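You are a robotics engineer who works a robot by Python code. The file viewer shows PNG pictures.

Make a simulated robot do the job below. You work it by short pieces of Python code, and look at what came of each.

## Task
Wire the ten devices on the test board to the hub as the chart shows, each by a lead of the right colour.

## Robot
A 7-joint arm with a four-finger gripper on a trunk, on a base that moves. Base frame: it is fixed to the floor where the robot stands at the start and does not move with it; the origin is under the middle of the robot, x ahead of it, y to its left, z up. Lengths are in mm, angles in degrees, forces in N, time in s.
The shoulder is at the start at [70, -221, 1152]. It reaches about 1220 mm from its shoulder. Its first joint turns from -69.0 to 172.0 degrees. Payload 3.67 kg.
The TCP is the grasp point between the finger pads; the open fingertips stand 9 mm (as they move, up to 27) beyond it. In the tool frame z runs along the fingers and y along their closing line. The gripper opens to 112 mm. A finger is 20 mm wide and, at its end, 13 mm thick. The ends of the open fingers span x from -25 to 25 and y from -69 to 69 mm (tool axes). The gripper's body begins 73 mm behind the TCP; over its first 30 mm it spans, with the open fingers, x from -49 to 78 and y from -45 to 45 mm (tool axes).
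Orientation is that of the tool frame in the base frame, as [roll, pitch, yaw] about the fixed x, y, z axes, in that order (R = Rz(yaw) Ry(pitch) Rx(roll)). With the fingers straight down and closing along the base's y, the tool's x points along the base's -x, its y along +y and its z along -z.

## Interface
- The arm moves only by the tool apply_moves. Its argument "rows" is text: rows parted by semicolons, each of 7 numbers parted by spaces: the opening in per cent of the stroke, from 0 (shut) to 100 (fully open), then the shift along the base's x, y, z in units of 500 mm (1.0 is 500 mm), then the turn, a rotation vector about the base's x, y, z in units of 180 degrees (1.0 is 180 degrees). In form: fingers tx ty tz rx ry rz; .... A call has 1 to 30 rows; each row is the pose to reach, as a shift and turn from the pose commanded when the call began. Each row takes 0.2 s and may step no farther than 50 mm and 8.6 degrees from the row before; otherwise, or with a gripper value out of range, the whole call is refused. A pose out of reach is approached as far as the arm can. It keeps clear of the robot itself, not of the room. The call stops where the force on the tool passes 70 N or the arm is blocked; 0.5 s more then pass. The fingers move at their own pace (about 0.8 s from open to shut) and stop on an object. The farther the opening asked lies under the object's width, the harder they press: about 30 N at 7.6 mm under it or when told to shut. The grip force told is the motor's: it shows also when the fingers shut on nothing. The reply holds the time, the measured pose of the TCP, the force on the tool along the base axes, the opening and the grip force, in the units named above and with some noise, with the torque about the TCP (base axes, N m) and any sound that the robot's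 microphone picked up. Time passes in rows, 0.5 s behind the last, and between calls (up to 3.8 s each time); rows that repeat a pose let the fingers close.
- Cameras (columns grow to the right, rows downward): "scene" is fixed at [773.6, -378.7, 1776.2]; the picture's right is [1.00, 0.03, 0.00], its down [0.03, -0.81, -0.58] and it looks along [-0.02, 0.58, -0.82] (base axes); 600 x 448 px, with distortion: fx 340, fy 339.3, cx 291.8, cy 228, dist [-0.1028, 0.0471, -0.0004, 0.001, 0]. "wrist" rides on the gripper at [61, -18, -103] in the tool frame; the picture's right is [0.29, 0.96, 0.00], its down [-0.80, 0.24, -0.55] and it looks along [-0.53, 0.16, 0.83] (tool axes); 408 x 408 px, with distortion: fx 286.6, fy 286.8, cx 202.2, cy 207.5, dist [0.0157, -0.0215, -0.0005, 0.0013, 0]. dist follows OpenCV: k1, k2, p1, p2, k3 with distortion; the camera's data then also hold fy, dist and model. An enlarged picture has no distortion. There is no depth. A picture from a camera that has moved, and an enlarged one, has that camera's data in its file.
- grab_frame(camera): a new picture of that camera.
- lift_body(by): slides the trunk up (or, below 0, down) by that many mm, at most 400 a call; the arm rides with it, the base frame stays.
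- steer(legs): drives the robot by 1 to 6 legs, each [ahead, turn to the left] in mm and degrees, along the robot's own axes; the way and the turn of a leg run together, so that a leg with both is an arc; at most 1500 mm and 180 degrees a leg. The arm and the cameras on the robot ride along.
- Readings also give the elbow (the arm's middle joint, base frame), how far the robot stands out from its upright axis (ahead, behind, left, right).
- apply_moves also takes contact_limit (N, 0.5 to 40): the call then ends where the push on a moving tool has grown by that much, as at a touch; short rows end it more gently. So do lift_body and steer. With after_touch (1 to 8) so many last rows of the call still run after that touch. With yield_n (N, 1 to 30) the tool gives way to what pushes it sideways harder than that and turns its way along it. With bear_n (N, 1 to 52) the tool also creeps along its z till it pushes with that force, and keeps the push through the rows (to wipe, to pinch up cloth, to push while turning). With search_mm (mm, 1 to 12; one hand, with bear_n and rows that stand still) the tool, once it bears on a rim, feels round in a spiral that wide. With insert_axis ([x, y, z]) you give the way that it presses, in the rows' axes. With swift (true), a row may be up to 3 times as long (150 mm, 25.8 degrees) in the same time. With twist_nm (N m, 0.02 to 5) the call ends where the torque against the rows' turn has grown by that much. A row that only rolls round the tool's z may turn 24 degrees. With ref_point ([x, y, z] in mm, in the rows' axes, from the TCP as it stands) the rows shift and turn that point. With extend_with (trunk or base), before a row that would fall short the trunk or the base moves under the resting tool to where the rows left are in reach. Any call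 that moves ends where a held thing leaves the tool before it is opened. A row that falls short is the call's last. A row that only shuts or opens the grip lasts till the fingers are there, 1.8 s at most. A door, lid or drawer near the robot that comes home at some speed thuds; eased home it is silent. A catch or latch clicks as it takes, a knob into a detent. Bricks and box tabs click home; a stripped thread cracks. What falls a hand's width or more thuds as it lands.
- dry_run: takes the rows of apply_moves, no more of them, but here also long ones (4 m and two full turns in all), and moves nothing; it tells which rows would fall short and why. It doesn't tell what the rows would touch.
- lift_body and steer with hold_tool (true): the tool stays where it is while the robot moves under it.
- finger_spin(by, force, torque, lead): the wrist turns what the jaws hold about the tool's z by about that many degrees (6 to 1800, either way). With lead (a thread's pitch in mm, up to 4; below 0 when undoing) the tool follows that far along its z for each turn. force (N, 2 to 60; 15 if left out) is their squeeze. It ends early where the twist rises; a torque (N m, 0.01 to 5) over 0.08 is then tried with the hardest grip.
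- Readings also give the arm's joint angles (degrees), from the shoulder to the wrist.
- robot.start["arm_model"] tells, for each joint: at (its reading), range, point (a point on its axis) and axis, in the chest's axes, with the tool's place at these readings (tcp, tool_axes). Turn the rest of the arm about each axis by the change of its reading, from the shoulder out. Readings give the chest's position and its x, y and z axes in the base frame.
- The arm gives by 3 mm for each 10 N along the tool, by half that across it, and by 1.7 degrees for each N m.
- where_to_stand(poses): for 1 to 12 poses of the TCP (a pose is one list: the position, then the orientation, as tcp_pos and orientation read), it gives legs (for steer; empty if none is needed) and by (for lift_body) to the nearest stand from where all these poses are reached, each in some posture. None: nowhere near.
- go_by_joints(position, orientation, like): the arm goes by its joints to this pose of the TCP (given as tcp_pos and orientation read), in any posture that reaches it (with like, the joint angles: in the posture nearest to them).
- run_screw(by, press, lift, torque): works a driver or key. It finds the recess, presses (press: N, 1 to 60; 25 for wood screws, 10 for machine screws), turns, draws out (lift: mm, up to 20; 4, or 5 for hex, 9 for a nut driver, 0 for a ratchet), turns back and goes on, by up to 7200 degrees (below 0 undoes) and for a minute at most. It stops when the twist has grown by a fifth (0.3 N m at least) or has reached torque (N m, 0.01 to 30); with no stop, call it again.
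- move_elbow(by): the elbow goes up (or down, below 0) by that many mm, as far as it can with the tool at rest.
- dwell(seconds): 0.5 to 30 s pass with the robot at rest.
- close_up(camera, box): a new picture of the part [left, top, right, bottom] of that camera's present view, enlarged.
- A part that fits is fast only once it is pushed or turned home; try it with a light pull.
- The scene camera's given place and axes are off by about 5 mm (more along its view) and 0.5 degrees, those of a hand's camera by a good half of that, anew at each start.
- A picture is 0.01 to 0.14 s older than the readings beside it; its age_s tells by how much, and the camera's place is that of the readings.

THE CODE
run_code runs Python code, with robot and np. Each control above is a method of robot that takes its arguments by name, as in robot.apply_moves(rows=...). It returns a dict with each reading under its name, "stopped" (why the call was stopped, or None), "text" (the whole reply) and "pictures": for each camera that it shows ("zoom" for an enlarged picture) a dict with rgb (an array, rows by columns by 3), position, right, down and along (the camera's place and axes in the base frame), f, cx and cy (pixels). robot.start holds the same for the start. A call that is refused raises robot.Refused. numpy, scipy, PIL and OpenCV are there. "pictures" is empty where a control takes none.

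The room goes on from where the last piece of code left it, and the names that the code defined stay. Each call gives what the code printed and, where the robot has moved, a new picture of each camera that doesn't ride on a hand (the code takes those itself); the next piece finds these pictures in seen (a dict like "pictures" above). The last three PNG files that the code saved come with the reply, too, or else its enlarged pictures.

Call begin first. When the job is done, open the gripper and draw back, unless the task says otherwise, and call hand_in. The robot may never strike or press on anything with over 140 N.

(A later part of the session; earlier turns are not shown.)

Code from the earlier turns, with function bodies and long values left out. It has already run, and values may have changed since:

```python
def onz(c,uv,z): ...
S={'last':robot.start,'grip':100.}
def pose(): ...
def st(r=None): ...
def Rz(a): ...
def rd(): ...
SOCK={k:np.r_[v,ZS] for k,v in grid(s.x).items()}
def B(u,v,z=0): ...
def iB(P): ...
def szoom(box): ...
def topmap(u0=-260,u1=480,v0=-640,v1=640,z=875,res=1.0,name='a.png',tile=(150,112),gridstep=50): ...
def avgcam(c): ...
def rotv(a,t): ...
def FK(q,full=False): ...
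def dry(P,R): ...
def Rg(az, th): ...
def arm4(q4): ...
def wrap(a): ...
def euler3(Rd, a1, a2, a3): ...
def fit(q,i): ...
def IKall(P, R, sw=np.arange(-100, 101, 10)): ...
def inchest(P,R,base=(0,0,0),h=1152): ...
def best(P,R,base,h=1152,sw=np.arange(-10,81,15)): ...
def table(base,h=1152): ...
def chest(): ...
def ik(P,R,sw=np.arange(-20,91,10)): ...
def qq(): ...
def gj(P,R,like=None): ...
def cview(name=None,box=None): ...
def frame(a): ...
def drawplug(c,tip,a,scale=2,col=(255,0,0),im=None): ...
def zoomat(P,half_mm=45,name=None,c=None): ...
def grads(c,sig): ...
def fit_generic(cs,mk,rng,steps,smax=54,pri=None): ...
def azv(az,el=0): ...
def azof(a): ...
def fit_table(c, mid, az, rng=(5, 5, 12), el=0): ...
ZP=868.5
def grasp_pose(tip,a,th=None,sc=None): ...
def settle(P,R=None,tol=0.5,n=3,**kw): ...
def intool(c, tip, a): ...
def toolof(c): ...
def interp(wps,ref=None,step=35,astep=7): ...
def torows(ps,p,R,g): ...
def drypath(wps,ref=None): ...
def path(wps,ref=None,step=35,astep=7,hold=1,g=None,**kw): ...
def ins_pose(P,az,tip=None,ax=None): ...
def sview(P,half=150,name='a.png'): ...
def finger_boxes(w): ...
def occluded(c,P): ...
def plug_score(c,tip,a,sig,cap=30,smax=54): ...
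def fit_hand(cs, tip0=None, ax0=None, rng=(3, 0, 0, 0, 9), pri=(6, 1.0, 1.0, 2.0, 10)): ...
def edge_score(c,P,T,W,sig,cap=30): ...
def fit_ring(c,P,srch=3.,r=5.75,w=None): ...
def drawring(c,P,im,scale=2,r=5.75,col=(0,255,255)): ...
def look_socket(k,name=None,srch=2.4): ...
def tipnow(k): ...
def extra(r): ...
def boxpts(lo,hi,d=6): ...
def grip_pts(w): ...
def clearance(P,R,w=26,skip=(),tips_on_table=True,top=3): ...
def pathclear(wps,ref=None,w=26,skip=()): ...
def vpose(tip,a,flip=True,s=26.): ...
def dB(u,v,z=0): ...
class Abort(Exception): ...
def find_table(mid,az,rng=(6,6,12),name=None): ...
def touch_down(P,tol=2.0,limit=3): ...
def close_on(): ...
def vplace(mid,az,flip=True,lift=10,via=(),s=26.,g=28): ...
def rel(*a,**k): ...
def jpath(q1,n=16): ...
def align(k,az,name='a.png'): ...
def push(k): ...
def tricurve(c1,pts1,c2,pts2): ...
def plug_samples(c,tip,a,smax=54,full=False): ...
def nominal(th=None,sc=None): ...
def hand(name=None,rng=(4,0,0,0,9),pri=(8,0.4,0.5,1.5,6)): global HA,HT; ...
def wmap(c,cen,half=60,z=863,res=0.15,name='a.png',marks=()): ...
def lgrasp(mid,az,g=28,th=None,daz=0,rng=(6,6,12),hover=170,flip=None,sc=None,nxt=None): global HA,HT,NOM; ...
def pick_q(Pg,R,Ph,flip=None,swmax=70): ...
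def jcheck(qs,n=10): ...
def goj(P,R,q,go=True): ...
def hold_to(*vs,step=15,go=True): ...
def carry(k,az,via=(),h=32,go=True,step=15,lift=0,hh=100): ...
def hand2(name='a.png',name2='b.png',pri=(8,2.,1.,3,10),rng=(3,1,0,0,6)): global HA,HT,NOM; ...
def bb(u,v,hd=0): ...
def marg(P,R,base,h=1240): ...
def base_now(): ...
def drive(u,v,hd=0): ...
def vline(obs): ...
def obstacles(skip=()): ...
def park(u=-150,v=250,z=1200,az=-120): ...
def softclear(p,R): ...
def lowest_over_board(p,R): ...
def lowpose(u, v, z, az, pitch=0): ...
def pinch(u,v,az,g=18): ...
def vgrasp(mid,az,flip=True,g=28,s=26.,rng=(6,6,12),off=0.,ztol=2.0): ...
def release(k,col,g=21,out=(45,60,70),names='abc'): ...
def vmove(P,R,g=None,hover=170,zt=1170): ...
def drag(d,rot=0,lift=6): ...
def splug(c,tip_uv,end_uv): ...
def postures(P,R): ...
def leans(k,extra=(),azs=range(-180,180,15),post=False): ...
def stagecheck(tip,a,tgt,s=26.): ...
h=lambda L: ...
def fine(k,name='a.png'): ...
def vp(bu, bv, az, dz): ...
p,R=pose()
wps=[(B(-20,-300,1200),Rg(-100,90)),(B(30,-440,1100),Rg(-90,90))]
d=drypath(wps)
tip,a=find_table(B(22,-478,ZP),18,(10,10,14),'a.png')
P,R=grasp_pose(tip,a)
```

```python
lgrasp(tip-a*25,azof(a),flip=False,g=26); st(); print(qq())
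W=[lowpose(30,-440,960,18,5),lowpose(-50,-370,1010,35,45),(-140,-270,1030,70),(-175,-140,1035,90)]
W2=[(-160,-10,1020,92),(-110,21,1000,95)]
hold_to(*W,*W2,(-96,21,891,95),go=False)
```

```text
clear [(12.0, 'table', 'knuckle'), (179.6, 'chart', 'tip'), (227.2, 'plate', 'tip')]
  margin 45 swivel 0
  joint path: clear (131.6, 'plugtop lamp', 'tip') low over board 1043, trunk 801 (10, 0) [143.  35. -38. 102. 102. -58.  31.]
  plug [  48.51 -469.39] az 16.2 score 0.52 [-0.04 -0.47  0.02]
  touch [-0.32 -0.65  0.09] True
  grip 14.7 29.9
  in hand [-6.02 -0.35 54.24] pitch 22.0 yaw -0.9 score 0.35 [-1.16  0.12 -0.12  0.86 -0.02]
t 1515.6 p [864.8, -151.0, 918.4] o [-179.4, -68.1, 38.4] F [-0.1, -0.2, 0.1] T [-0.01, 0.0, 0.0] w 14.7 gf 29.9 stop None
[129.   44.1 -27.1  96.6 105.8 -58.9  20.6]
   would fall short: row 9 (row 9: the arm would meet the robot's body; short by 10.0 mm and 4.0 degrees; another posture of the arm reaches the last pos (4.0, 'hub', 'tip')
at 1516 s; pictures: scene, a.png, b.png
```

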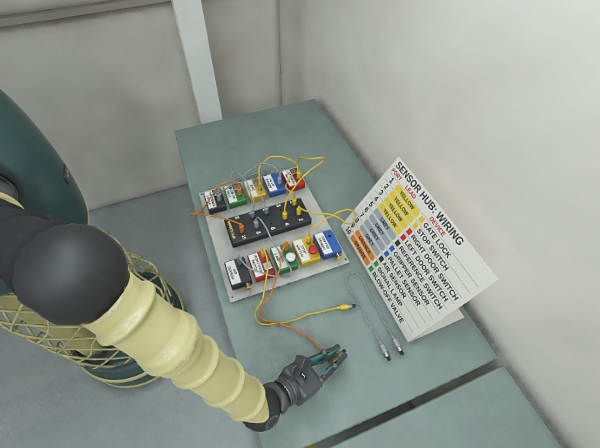

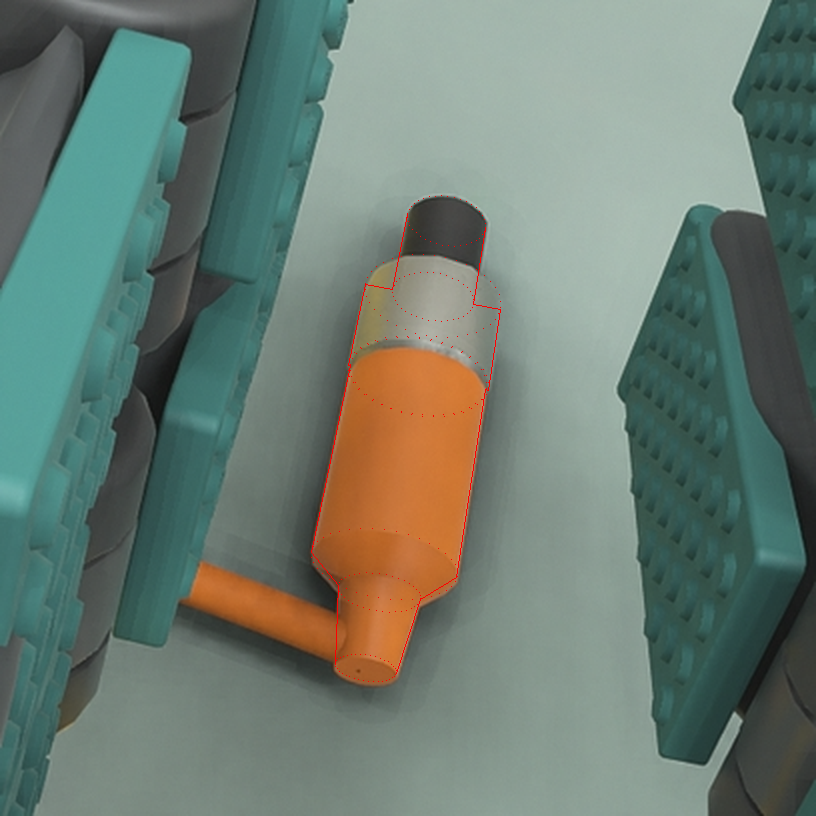

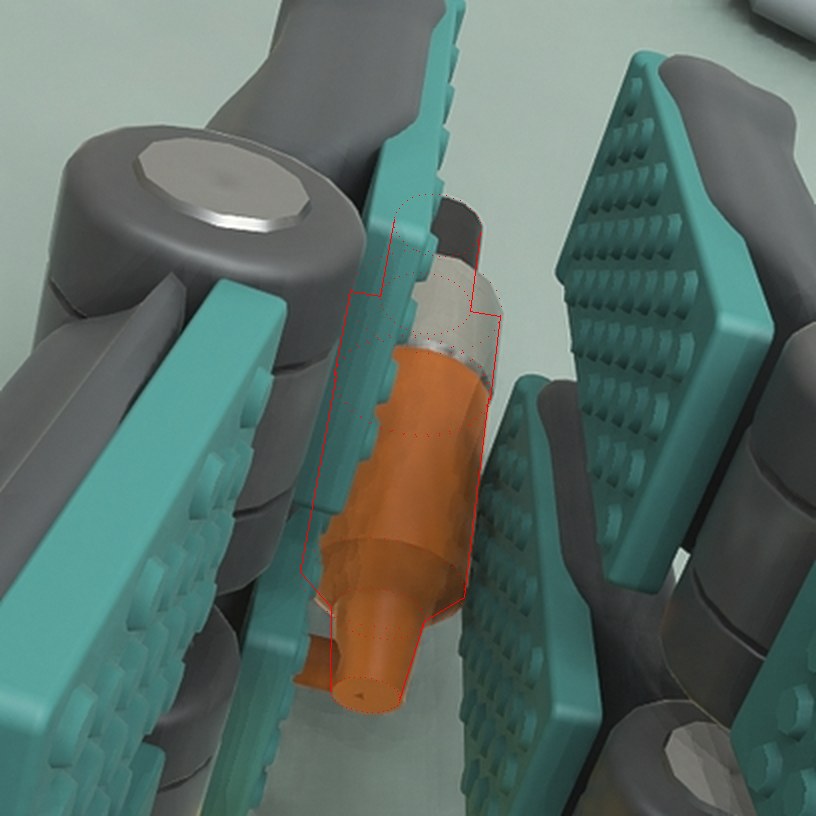

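```python
cands={
'a':[lowpose(40,-440,960,16,5),(10,-390,1010,16),(-60,-330,1020,60),(-140,-260,1030,85),(-175,-140,1035,90)],
'b':[lowpose(40,-440,960,16,5),lowpose(20,-400,1000,0,45),(0,-370,1020,10),(-70,-320,1020,60),(-140,-260,1030,85),(-175,-140,1035,90)],
'c':[lowpose(40,-440,960,16,5),lowpose(40,-400,1010,30,45),(0,-370,1020,50),(-140,-260,1030,85),(-175,-140,1035,90)]}
for k,Wk in cands.items():
    print(k); hold_to(*Wk,*W2,(-96,21,891,95),go=False)
```

```text
a
   every row is in reach (4.0, 'hub', 'tip')
b
   every row is in reach (4.0, 'hub', 'tip')
c
   every row is in reach (4.0, 'hub', 'tip')
at 1516 s; pictures: scene
```

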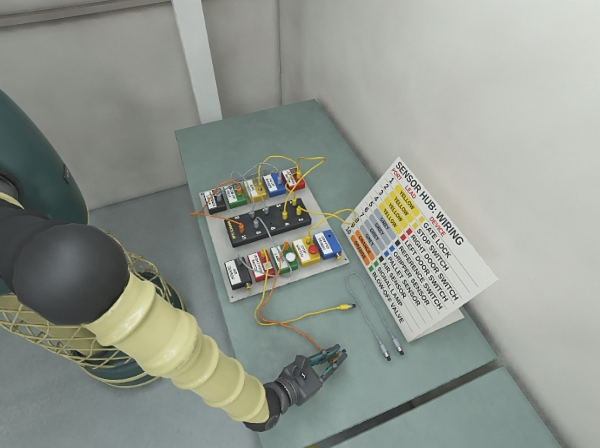

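```python
hold_to(*cands['a'][:4],step=14); sview(B(-80,-250,950),220,'a.png')
hold_to(cands['a'][4],step=12); sview(B(-100,-160,950),220,'c.png'); cview('b.png')
```

```text
every row is in reach (60.6, 'table', 'knuckle')
  q [147.1 -13.4 -26.6 124.4   7.7 -25.2  73.8] F [0.0, 0.4, -0.4]
   every row is in reach (95.8, 'plugtop air', 'tip')
  q [157.3  -9.8  -6.7 131.8 -23.1 -27.2 110.5] F [-0.1, -0.5, -0.4]
at 1531 s; pictures: scene, a.png, c.png, b.png
```

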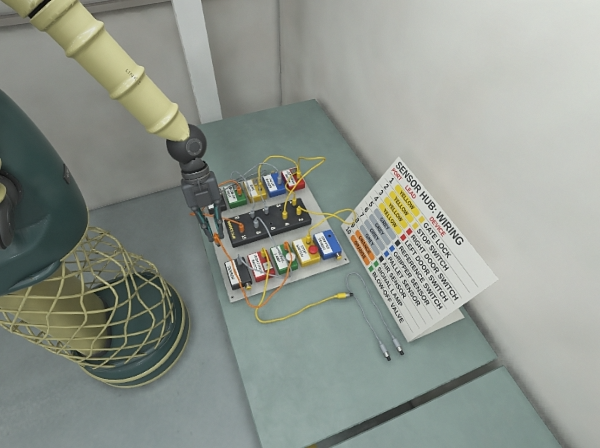

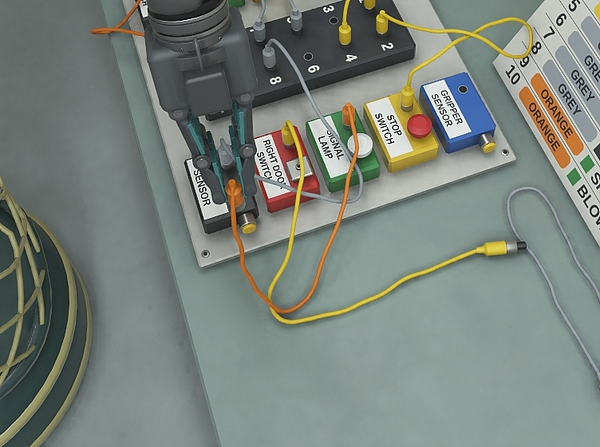

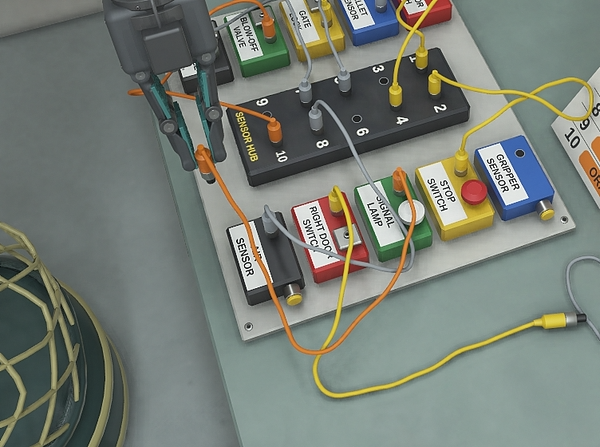

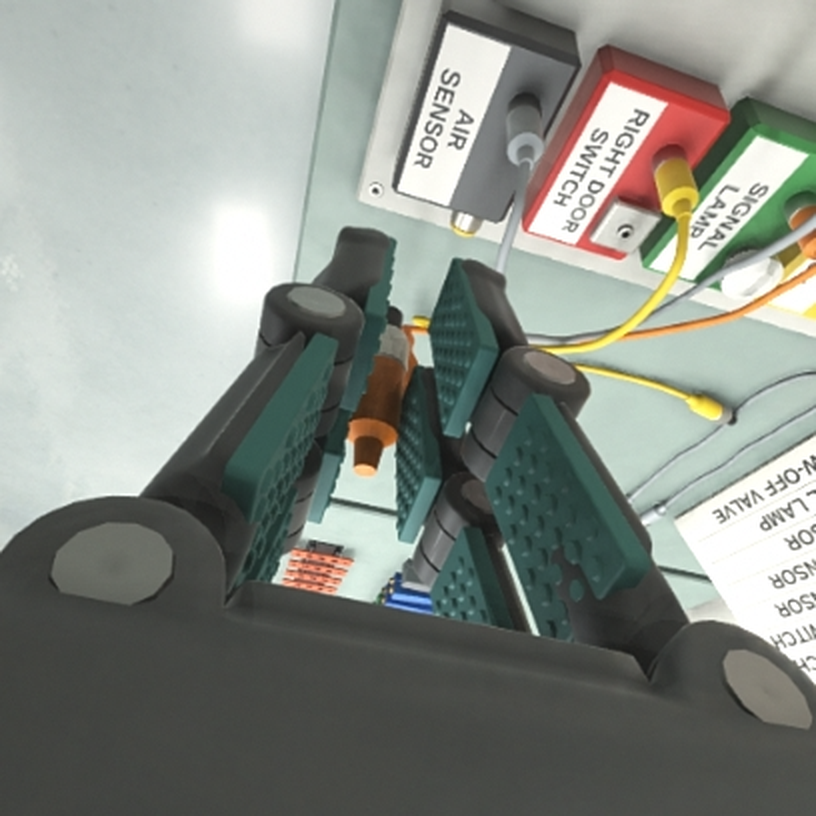

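```python
hold_to((-160,-20,1005,92),(-105,25,990,95),step=10); st(); sview(B(-80,-70,950),200,'a.png'); cview('b.png')
carry('9',95,hh=60,go=False)
```

```text
every row is in reach (72.6, 'plugtop 7', 'tip')
  q [149.6 -13.   10.5 120.5 -29.3 -34.7 127.9] F [0.1, 0.4, -0.1]
t 1535.7 p [556.5, 298.4, 1039.8] o [179.0, 22.2, 117.3] F [0.1, 0.4, -0.1] T [0.0, 0.01, 0.01] w 14.7 gf 30.1 stop None
   every row is in reach | path (25.9, 'plugtop 7', 'tip') | final [(3.8, 'hub', 'tip'), (12.3, 'plugtop 7', 'knuckle'), (14.6, 'plug 7', 'tip'), (26.6, 'plug 10', 'tip')]
at 1536 s; pictures: scene, a.png, b.png
```

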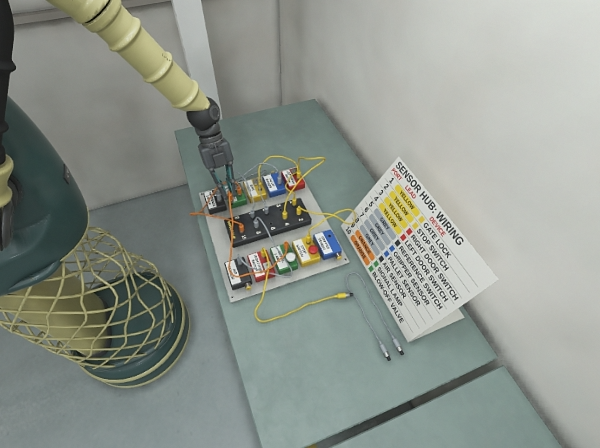

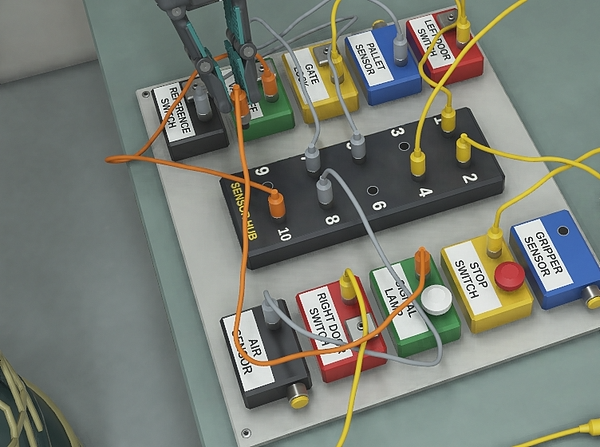

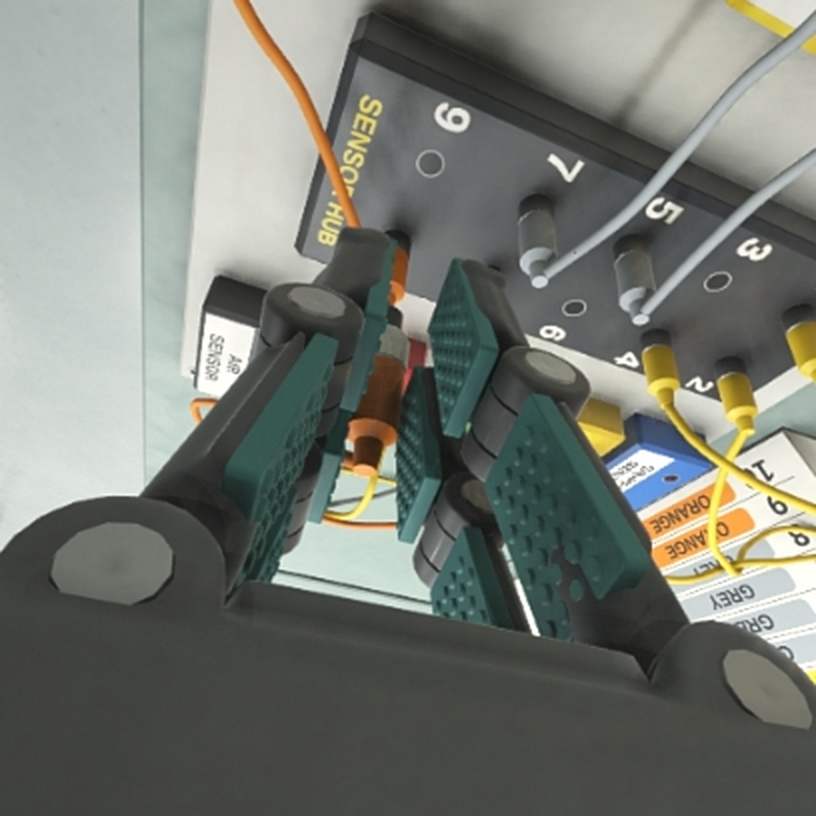

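```python
carry('9',95,hh=60); align('9',95); sview(B(-90,10,940),80,'c.png'); cview('b.png'); st()
```

```text
every row is in reach | path (25.9, 'plugtop 7', 'tip') | final [(3.8, 'hub', 'tip'), (12.3, 'plugtop 7', 'knuckle'), (14.6, 'plug 7', 'tip'), (26.6, 'plug 10', 'tip')]
  q [142.9 -13.8   9.  119.5 -34.1 -29.7 132.9] F [0.5, -1.1, -0.5]
  in hand [-5.94 -0.07 54.35] pitch 22.2 yaw -0.6 score 0.43 [-1.04  0.03  0.    0.62  0.17]
  ring [ 0.66 -0.78] s 0.67 vis 0.52 tip [-0.08  0.36 22.35]
  ring [-0.06 -0.6 ] s 0.68 vis 0.52 tip [ 0.16 -0.17 11.85]
  ring [ 1.04 -0.27] s 0.59 vis 0.45 tip [-0.25 -0.05  7.5 ]
t 1540.3 p [566.5, 299.3, 954.9] o [179.3, 22.5, 117.8] F [-0.3, 0.0, -0.4] T [0.01, 0.0, 0.03] w 14.7 gf 29.9 stop None
at 1540 s; pictures: scene, a.png, c.png, b.png
```

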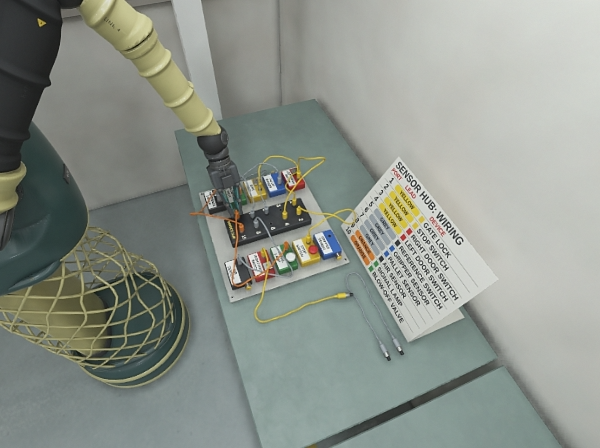

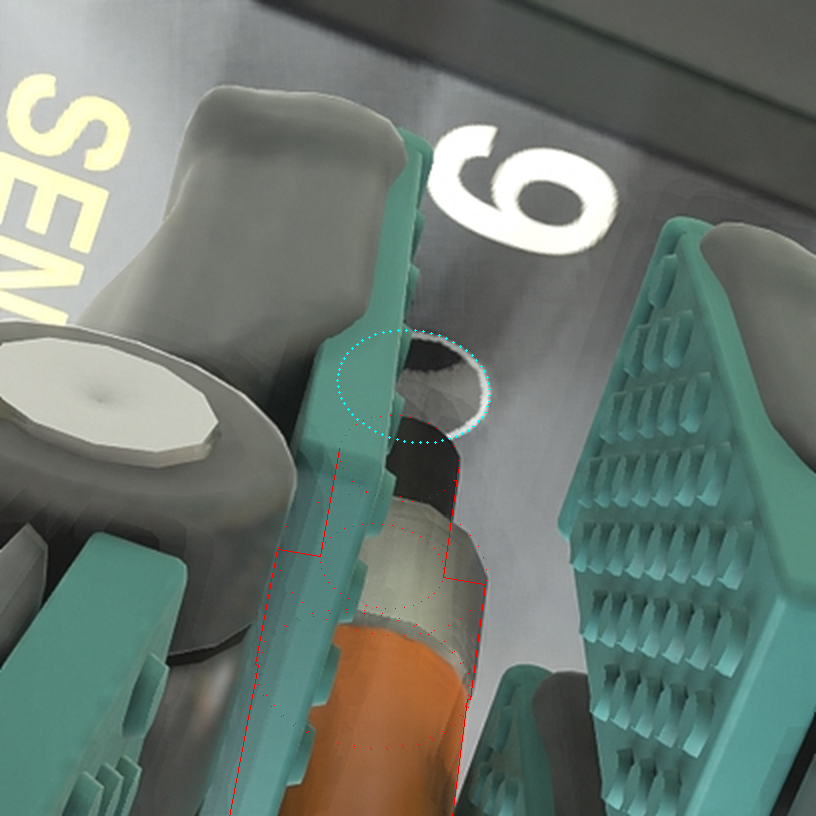

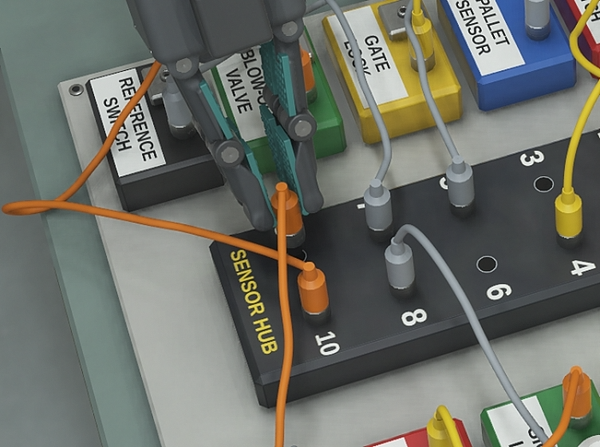

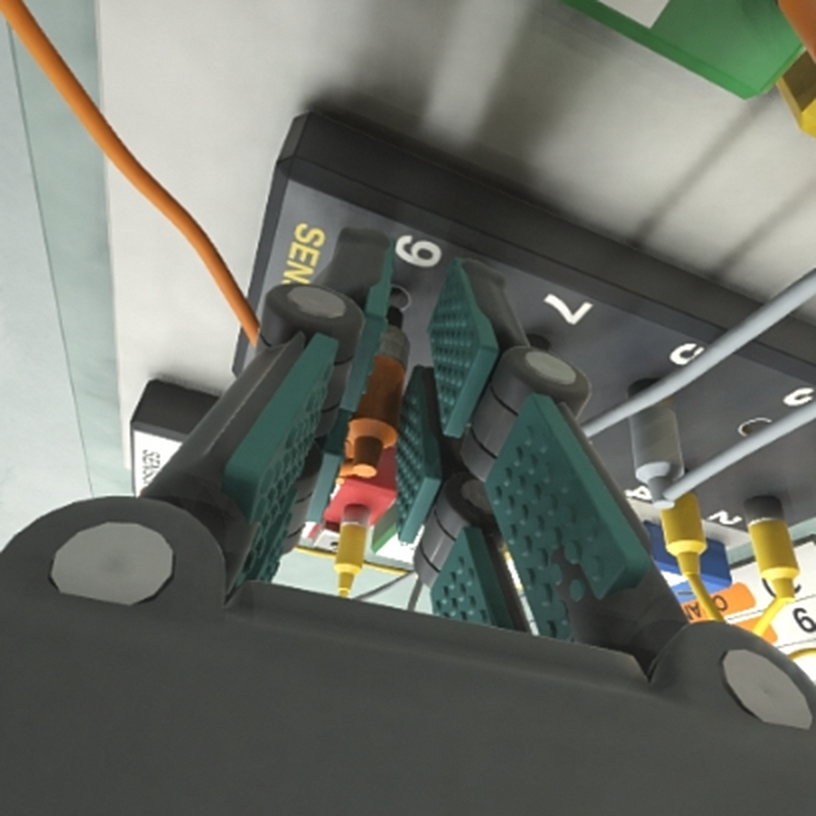

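```python
push('9'); release('9','orange',names=None); cview('b.png'); st()
p,R=pose(); wps=[(np.r_[p[:2],1170],R),(B(0,100,1220),Rg(120,90))]
d=drypath(wps); print(d,pathclear(wps,None,35))
if 'every' in d: path(wps,g=28)
print(qq()); topmap(-330,330,-640,160,868,1.0,'top.png')
```

```text
first contact [ 1.95 -0.18 -6.05] [-0.7, -0.1, 0.6]
   push [ 1.94 -0.04 -6.15] [-1.2, 0.2, 5.87]
   push [ 0.5  -0.24 -6.45] [-1.17, 0.25, 9.63]
   push [-0.68  0.51 -9.66] [-0.73, -0.19, 10.25]
   ['heard: snap']
   push [ 0.82  0.71 -9.76] [-0.02, 0.0, 8.75]
   push [ 0.74  0.73 -9.81] [-2.92, 0.39, 17.12]
  pull [-1.81, 1.46, -5.88] rise 0.1
  out [0.6, -0.4, 0.4] ['1', '10', '2', '4', '5', '7', '8', '9', 'air', 'blow', 'gate', 'lamp', 'left', 'pallet', 'ref', 'right', 'stop']
t 1561.2 p [543.0, 338.7, 1106.7] o [179.3, 22.3, 117.8] F [0.6, -0.4, 0.4] T [0.03, 0.0, -0.01] w 23.8 gf 0.0 stop None
every row is in reach (143.6, 'plugtop ref', 'tip')
[148.9  14.2  27.8 100.2 -29.9 -60.2  96.6]
at 1563 s; pictures: scene, b.png, top.png
```

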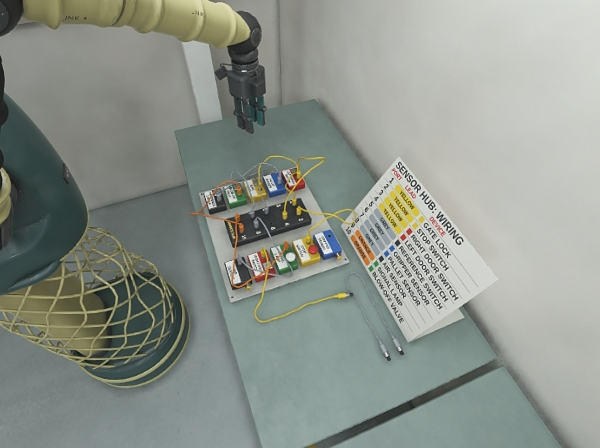

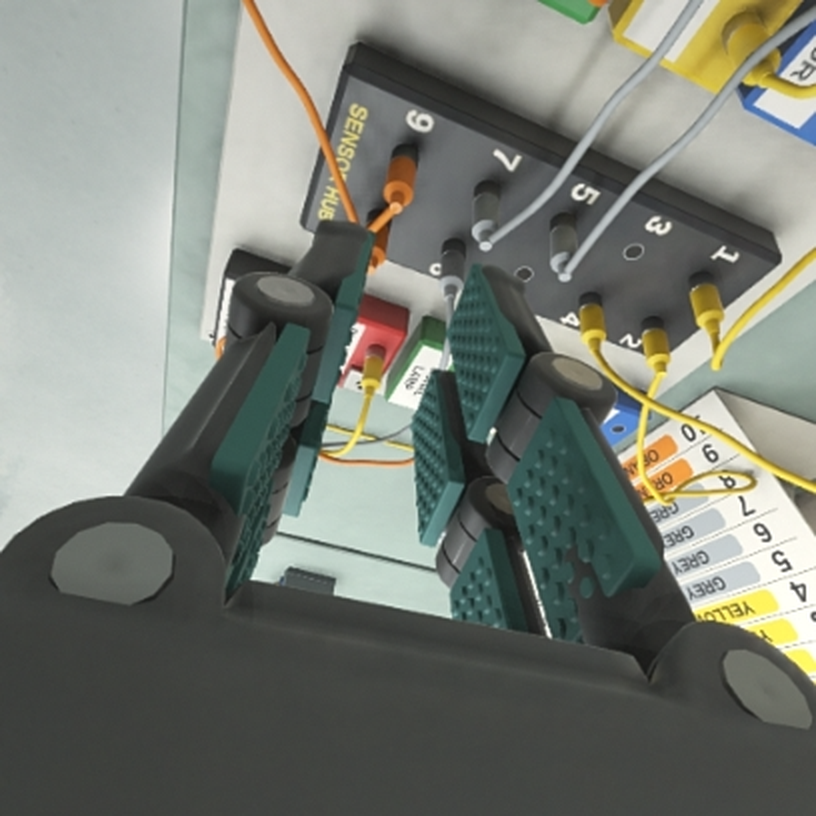

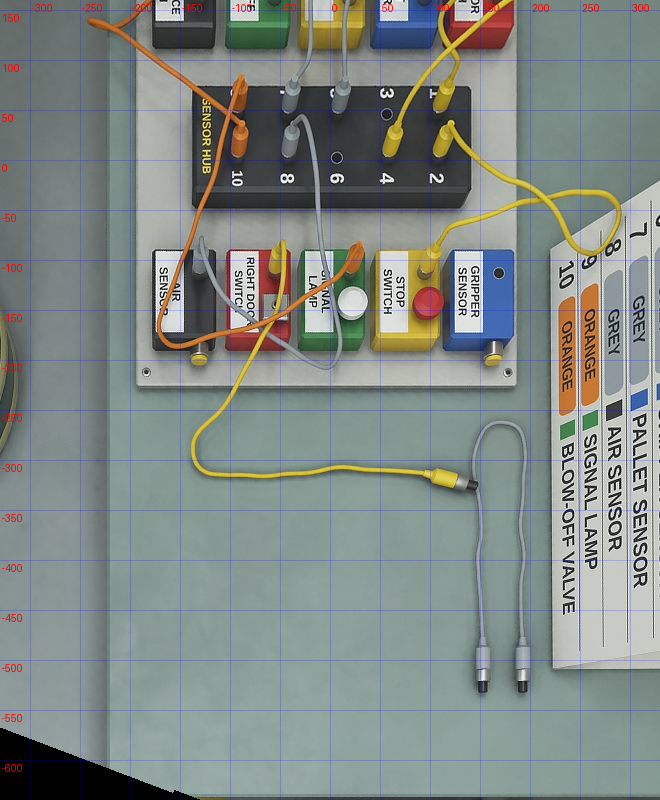

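```python
for az in (-90,-75):
    P,R=grasp_pose(B(152,-505,ZP)+azv(az)*25,azv(az)); print(az,clearance(P,R,31)); 
    for o in ik(P,R): print('  ',int(o[0]),o[1],o[2].round())
for k in ('grip','6'):
    print(k,postures(*ins_pose(SOCK[k],-90,*nominal())))
print('3',postures(*ins_pose(SOCK['3'],90,*nominal())))
```

```text
-90 [(12.0, 'table', 'knuckle'), (30.1, 'chart', 'body'), (52.1, 'nose', 'wrist')]
   46 10 [105.  23.   4.  66. -97. -68. -42.]
   41 20 [ 104.   28.   13.   66. -105.  -74.  -43.]
   40 0 [105.  18.  -5.  66. -88. -63. -42.]
   35 30 [ 102.   33.   22.   66. -112.  -79.  -45.]
   35 30 [102.  33.  22.  66.  68.  79. 135.]
   35 -10 [104.  13. -13.  66. -80. -57. -43.]
   35 20 [104.  28.  13.  66.  75.  74. 137.]
   34 -10 [104.  13. -13.  66. 100.  57. 137.]
   34 10 [105.  23.   4.  66.  83.  68. 138.]
   34 0 [105.  18.  -5.  66.  92.  63. 138.]
   30 40 [ 100.   38.   32.   66. -120.  -84.  -48.]
   30 40 [100.  38.  32.  66.  60.  84. 132.]
   30 -20 [103.   8. -21.  66. 109.  52. 136.]
   30 -20 [103.   8. -21.  66. -71. -52. -44.]
   26 50 [  95.   42.   44.   66. -128.  -89.  -51.]
   26 50 [ 95.  42.  44.  66.  52.  89. 129.]
   21 60 [  90.   45.   56.   66. -137.  -93.  -55.]
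   21 60 [ 90.  45.  56.  66.  43.  93. 125.]
   18 70 [  83.   48.   69.   66. -145.  -97.  -59.]
   18 70 [ 83.  48.  69.  66.  35.  97. 121.]
   15 80 [ 75.  49.  84.  66.  26. 100. 116.]
   13 90 [ 67.  49.  98.  66.  17. 102. 111.]
   9 80 [  75.   49.   84.   66. -154. -100.  -64.]
   0 90 [  67.   49.   98.   66. -163. -102.  -69.]
-75 [(12.0, 'table', 'knuckle'), (38.3, 'chart', 'tip'), (49.1, 'button', 'wrist')]
   48 10 [ 110.   25.    1.   77. -114.  -60.  -35.]
   44 20 [ 109.   31.   10.   77. -120.  -66.  -38.]
   42 0 [ 110.   19.   -7.   77. -107.  -54.  -32.]
   38 40 [104.  42.  29.  77.  48.  76. 134.]
   38 30 [ 108.   37.   19.   77. -126.  -71.  -42.]
   36 -10 [ 109.   13.  -14.   77. -101.  -48.  -30.]
   34 30 [108.  37.  19.  77.  54.  71. 138.]
   34 50 [100.  47.  40.  77.  41.  81. 129.]
   31 40 [ 104.   42.   29.   77. -132.  -76.  -46.]
   30 -20 [107.   8. -22.  77. -94. -41. -29.]
   30 20 [109.  31.  10.  77.  60.  66. 142.]
   30 60 [ 93.  51.  53.  77.  34.  85. 124.]
   27 10 [110.  25.   1.  77.  66.  60. 145.]
   26 70 [ 84.  54.  68.  77.  27.  88. 118.]
   24 50 [ 100.   47.   40.   77. -139.  -81.  -51.]
   24 0 [110.  19.  -7.  77.  73.  54. 148.]
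   24 80 [ 74.  56.  84.  77.  19.  91. 112.]
   22 90 [ 64.  56. 101.  77.  11.  92. 106.]
   22 -10 [109.  13. -14.  77.  79.  48. 150.]
   21 -20 [107.   8. -22.  77.  86.  41. 151.]
   17 60 [  93.   51.   53.   77. -146.  -85.  -56.]
   10 70 [  84.   54.   68.   77. -153.  -88.  -62.]
   3 80 [  74.   56.   84.   77. -161.  -91.  -68.]
grip [[(56, 50, [113, 41, 37, 75, -35, -56, -84])], [(44, 80, [92, 51, 77, 75, 115, 71, 110])]]
6 [[(38, 40, [129, 37, 21, 105, -33, -35, -74])], [(38, 60, [118, 50, 42, 105, 123, 47, 124])]]
3 [[(27, 20, [126, 5, 21, 96, -55, -54, 144])], [(40, 40, [119, 17, 37, 96, 108, 68, -28])]]
at 1563 s; pictures: none, as the robot has not moved
```

```python
P,R=vpose(B(152,-530,ZP),azv(-90),False,26.)
wps=[(B(0,-150,1220),Rg(-170,90)),(B(60,-400,1180),Rg(-100,90)),(B(140,-495,1050),R)]
P2,R2=vpose(B(0,-555,ZP)+azv(-45)*25,azv(-45),False,26.)
d=drypath(wps+[(P,R),(P2,R2)]); print(d,pathclear(wps+[(P,R)],None,35)); assert 'every' in d
path(wps,g=30); print(qq())
tip,a=find_table(B(152,-505,ZP),-90,(8,8,12),'a.png')
vgrasp(tip-a*25,azof(a),flip=False,g=26)
vplace(B(0,-555,ZP),-45,flip=False,lift=10)
path([(pose()[0]+[0,0,120],pose()[1])],g=80); cview('b.png'); topmap(-230,330,-640,-100,868,0.8,'top.png')
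```

```text
every row is in reach (33.7, 'chart', 'tip')
[117.7  51.8  37.6  56.6 -58.9 -76.  -95.4]
  plug [ 152.02 -530.3 ] az -90.1 score 0.46 [ 0.3   0.07 -0.12]
  plug [ 152.35 -530.13] az -89.7 score 0.45 [-0.18  0.15  0.41]
  clear [(34.5, 'table', 'knuckle'), (36.3, 'chart', 'tip'), (234.8, 'wall', 'wrist')]
  touch [ 0.21 -0.15 -0.9 ] True
  grip 14.7 30.2
  touch [0.8 0.4 1.3] True
at 1593 s; pictures: scene, a.png, b.png, top.png
```

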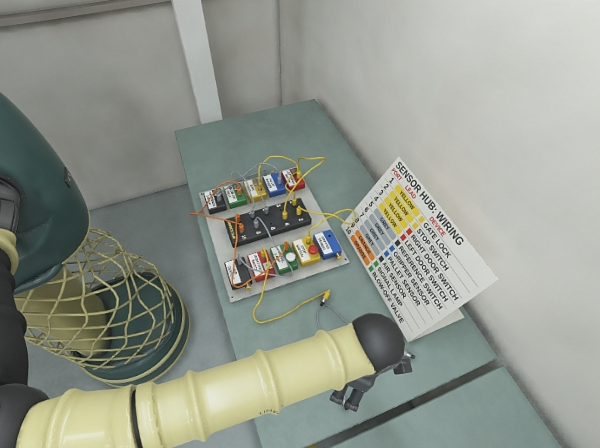

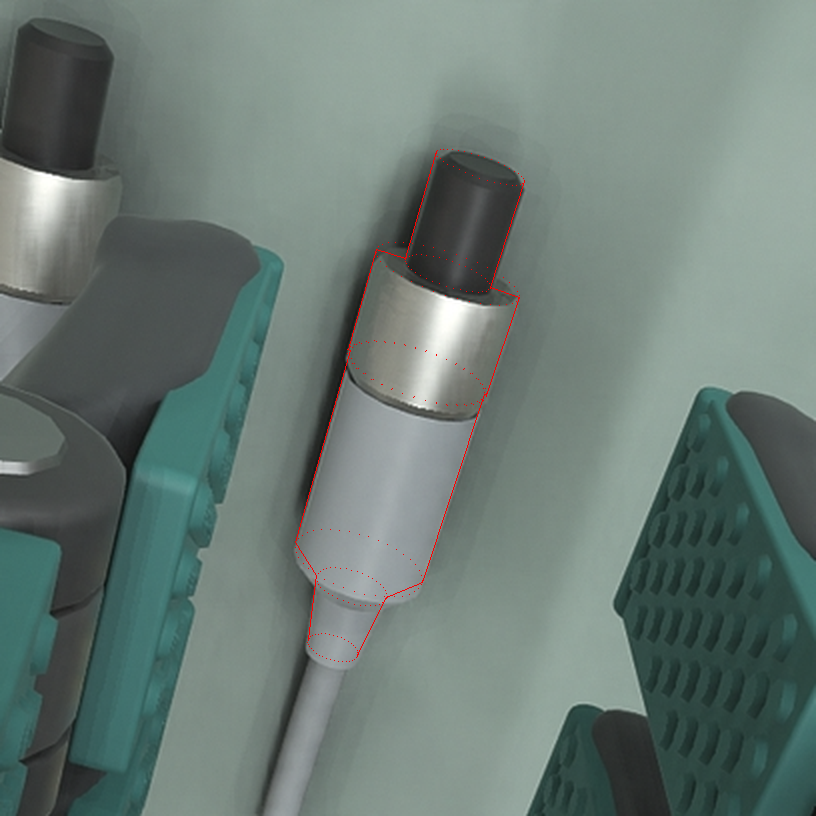

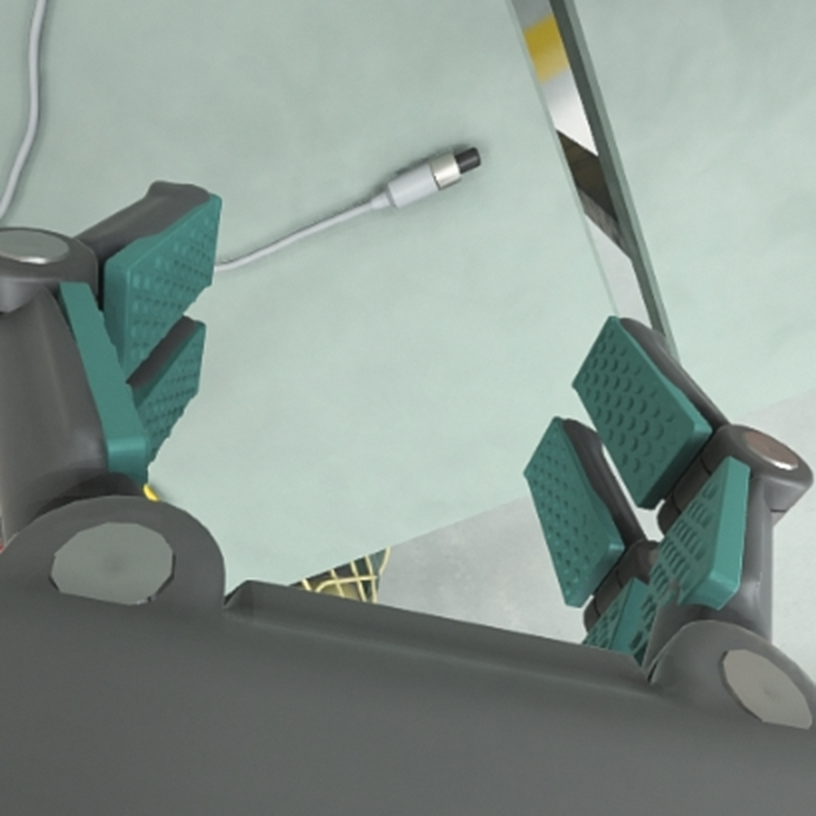

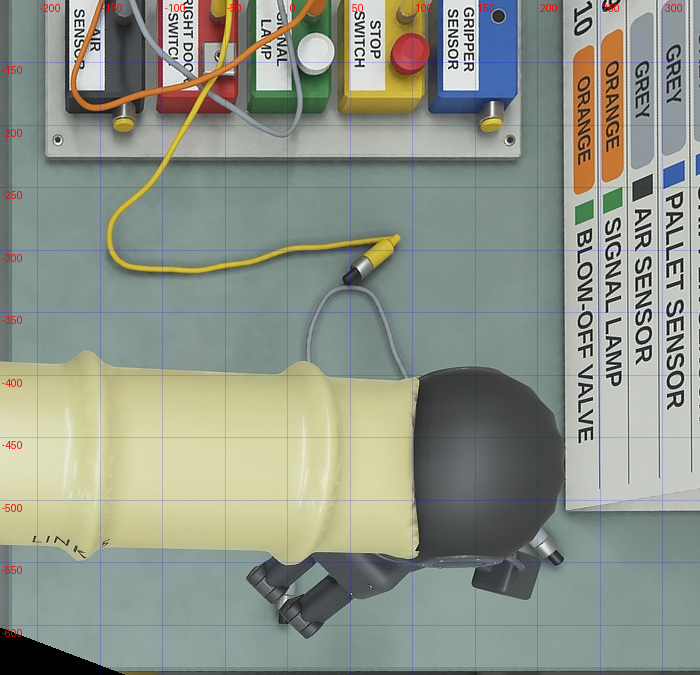

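```python
c=cview(); t_=onz(c,(240,78),ZP); e_=onz(c,(187,102),ZP); print(iB(t_),iB(e_),azof(t_-e_))
tip,a=find_table((t_+e_)/2,azof(t_-e_),(8,8,14),'a.png')
for daz in (0,12):
    a2=Rz(daz)@a; P,R=grasp_pose(tip-a*30+a2*30,a2); print(daz,clearance(P,R,31),postures(P,R))
path([(B(60,-470,1230),Rg(-90,90))],g=100); c=cview('b.png'); wmap(c,(60,-440),200,866,0.5,'c.png')
```

```text
[  -2.79 -598.51  868.5 ] [   1.66 -543.79  868.5 ] -94.65185788625158
  plug [  -1.99 -597.39] az -94.2 score 0.47 [1.27 0.51 0.45]
0 [(12.0, 'table', 'knuckle'), (95.3, 'dev', 'wrist'), (100.3, 'lamp', 'wrist')] [[(47, 0, [115, 24, -11, 87, -99, -62, -27])], [(26, 40, [112, 50, 22, 87, 56, 88, 142])]]
12 [(12.0, 'table', 'knuckle'), (96.8, 'dev', 'wrist'), (102.6, 'plate', 'wrist')] [[(48, 0, [118, 25, -13, 94, -115, -58, -21])], [(30, 40, [116, 53, 17, 94, 45, 83, 141])]]
at 1595 s; pictures: scene, a.png, b.png, c.png
```

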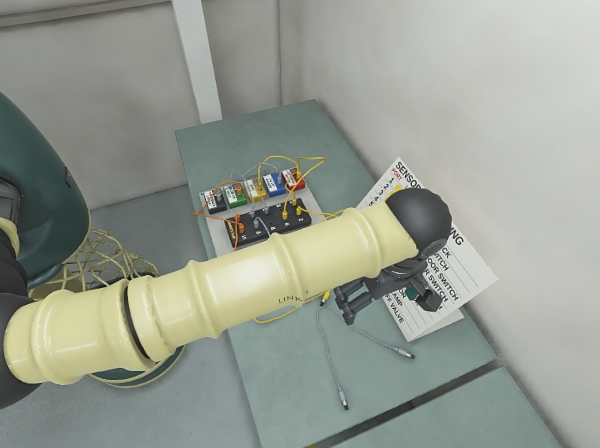

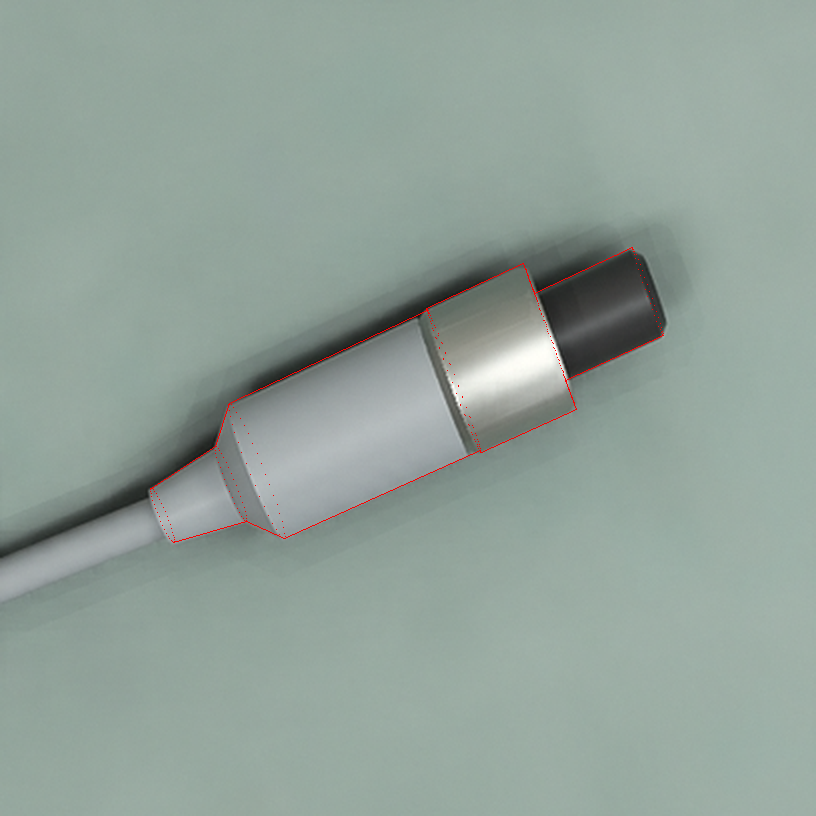

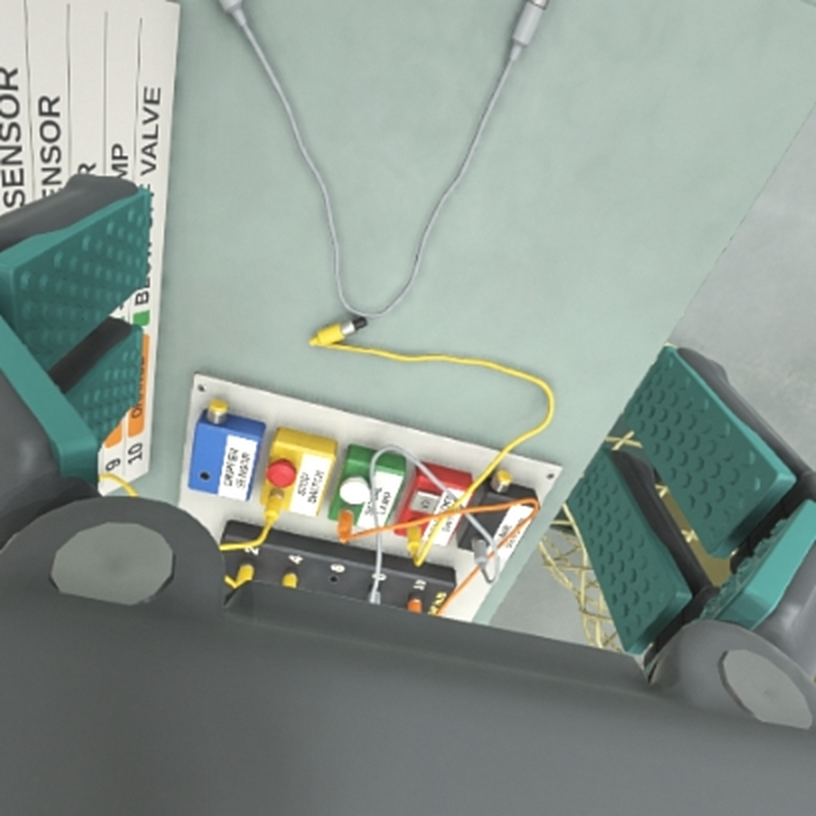

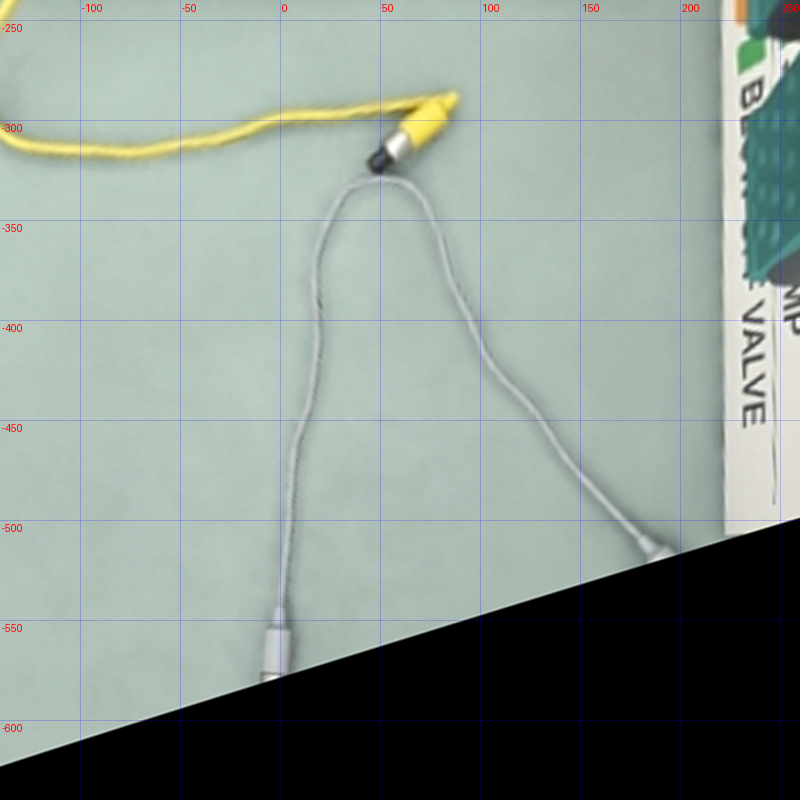

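```python
path([(B(0,-500,1150),Rg(-90,90))],g=28)
lgrasp(tip-a*25,azof(a),flip=False,daz=6); st(); print(qq())
W=[lowpose(-30,-580,980,-88,10),(-120,-510,1100,-80),(-170,-480,1190,-80)]
hold_to(*W,go=False)
```

```text
SHORT [-3.54 13.86  9.4 ] w a turn about the tool's z of: [330.0, -90.0]
trunk travel left (down, up): [-677.0, 163.0]
robot x, y, heading: [-68.6, 182.5, 24.4]
stands out: [753.0, 280.0, 300.0, 786.0]
chest position: [-66.2, 175.8, 1231.1]
chest axes: [[0.91, 0.4146, -0.0004], [-0.4146, 0.91, 0.0045], [0.0022, -0.004, 1.0]]
  clear [(12.0, 'table', 'knuckle'), (94.7, 'dev', 'wrist'), (99.7, 'lamp', 'wrist')]
  margin 36 swivel 30
  joint path: clear (181.8, 'table', 'knuckle') low over board 1122, trunk 987 (0, 0) [ 136.   42.    1.   97. -117.  -79.  -43.]
  plug [  -2.77 -596.54] az -94.2 score 0.50 [-0.79 -0.84  0.01]
  touch [-0.74 -0.94 -0.71] True
  grip 15.2 29.7
  in hand [-5.75  0.4  54.09] pitch 22.4 yaw 0.1 score 0.38 [-1.21  0.15  0.05 -0.08  0.44]
t 1608.9 p [887.9, -215.1, 916.6] o [179.8, -67.9, -65.3] F [0.3, 0.3, -1.3] T [0.0, -0.02, 0.0] w 15.2 gf 29.9 stop None
[ 120.3   37.7    0.5   91.5 -116.6  -72.2  -31. ]
   every row is in reach (59.7, 'table', 'knuckle')
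at 1609 s; pictures: scene, a.png, b.png
```

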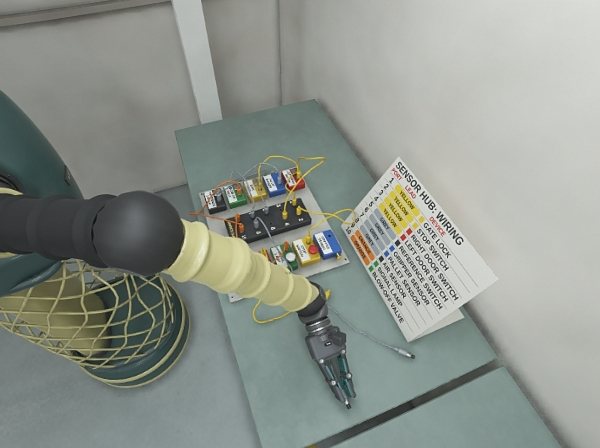

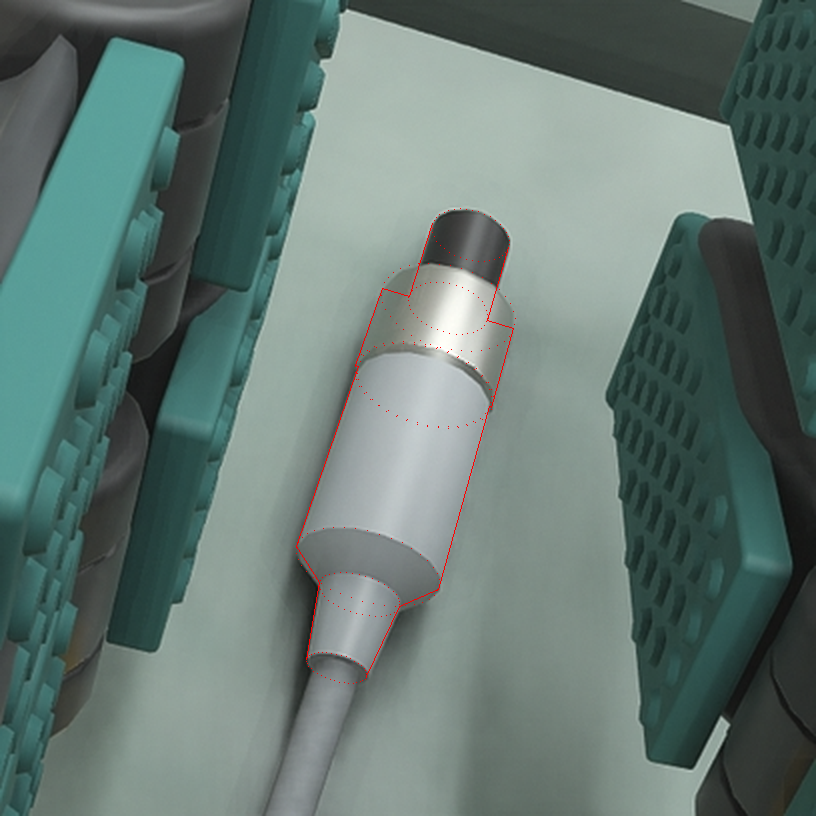

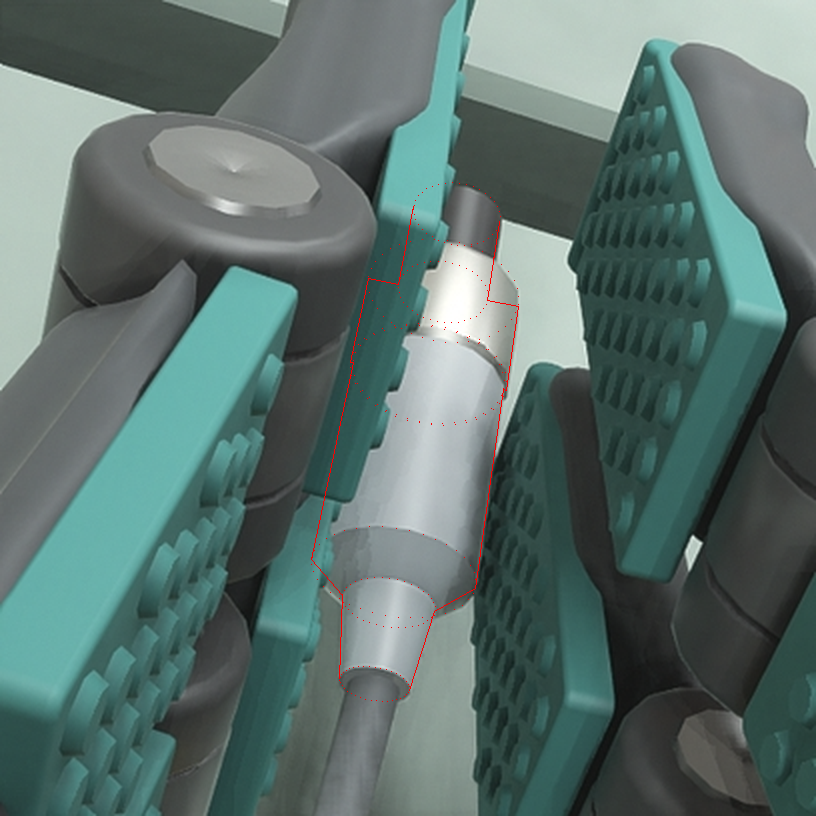

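```python
W=[lowpose(-30,-580,980,-88,10),lowpose(-120,-530,1100,-80,40),lowpose(-175,-510,1200,-75,45)]
hold_to(*W,step=12); c=sview(B(40,-450,900),260,'a.png'); st()
```

```text
every row is in reach (59.7, 'table', 'knuckle')
  q [ 169.7   13.3  -38.4  110.5  -28.   -38.  -123.7] F [1.2, -0.7, -0.6]
t 1617.3 p [701.1, -233.3, 1253.9] o [179.9, -22.3, -52.5] F [1.2, -0.7, -0.6] T [0.01, -0.05, -0.01] w 15.2 gf 30.1 stop None
at 1618 s; pictures: scene, a.png
```

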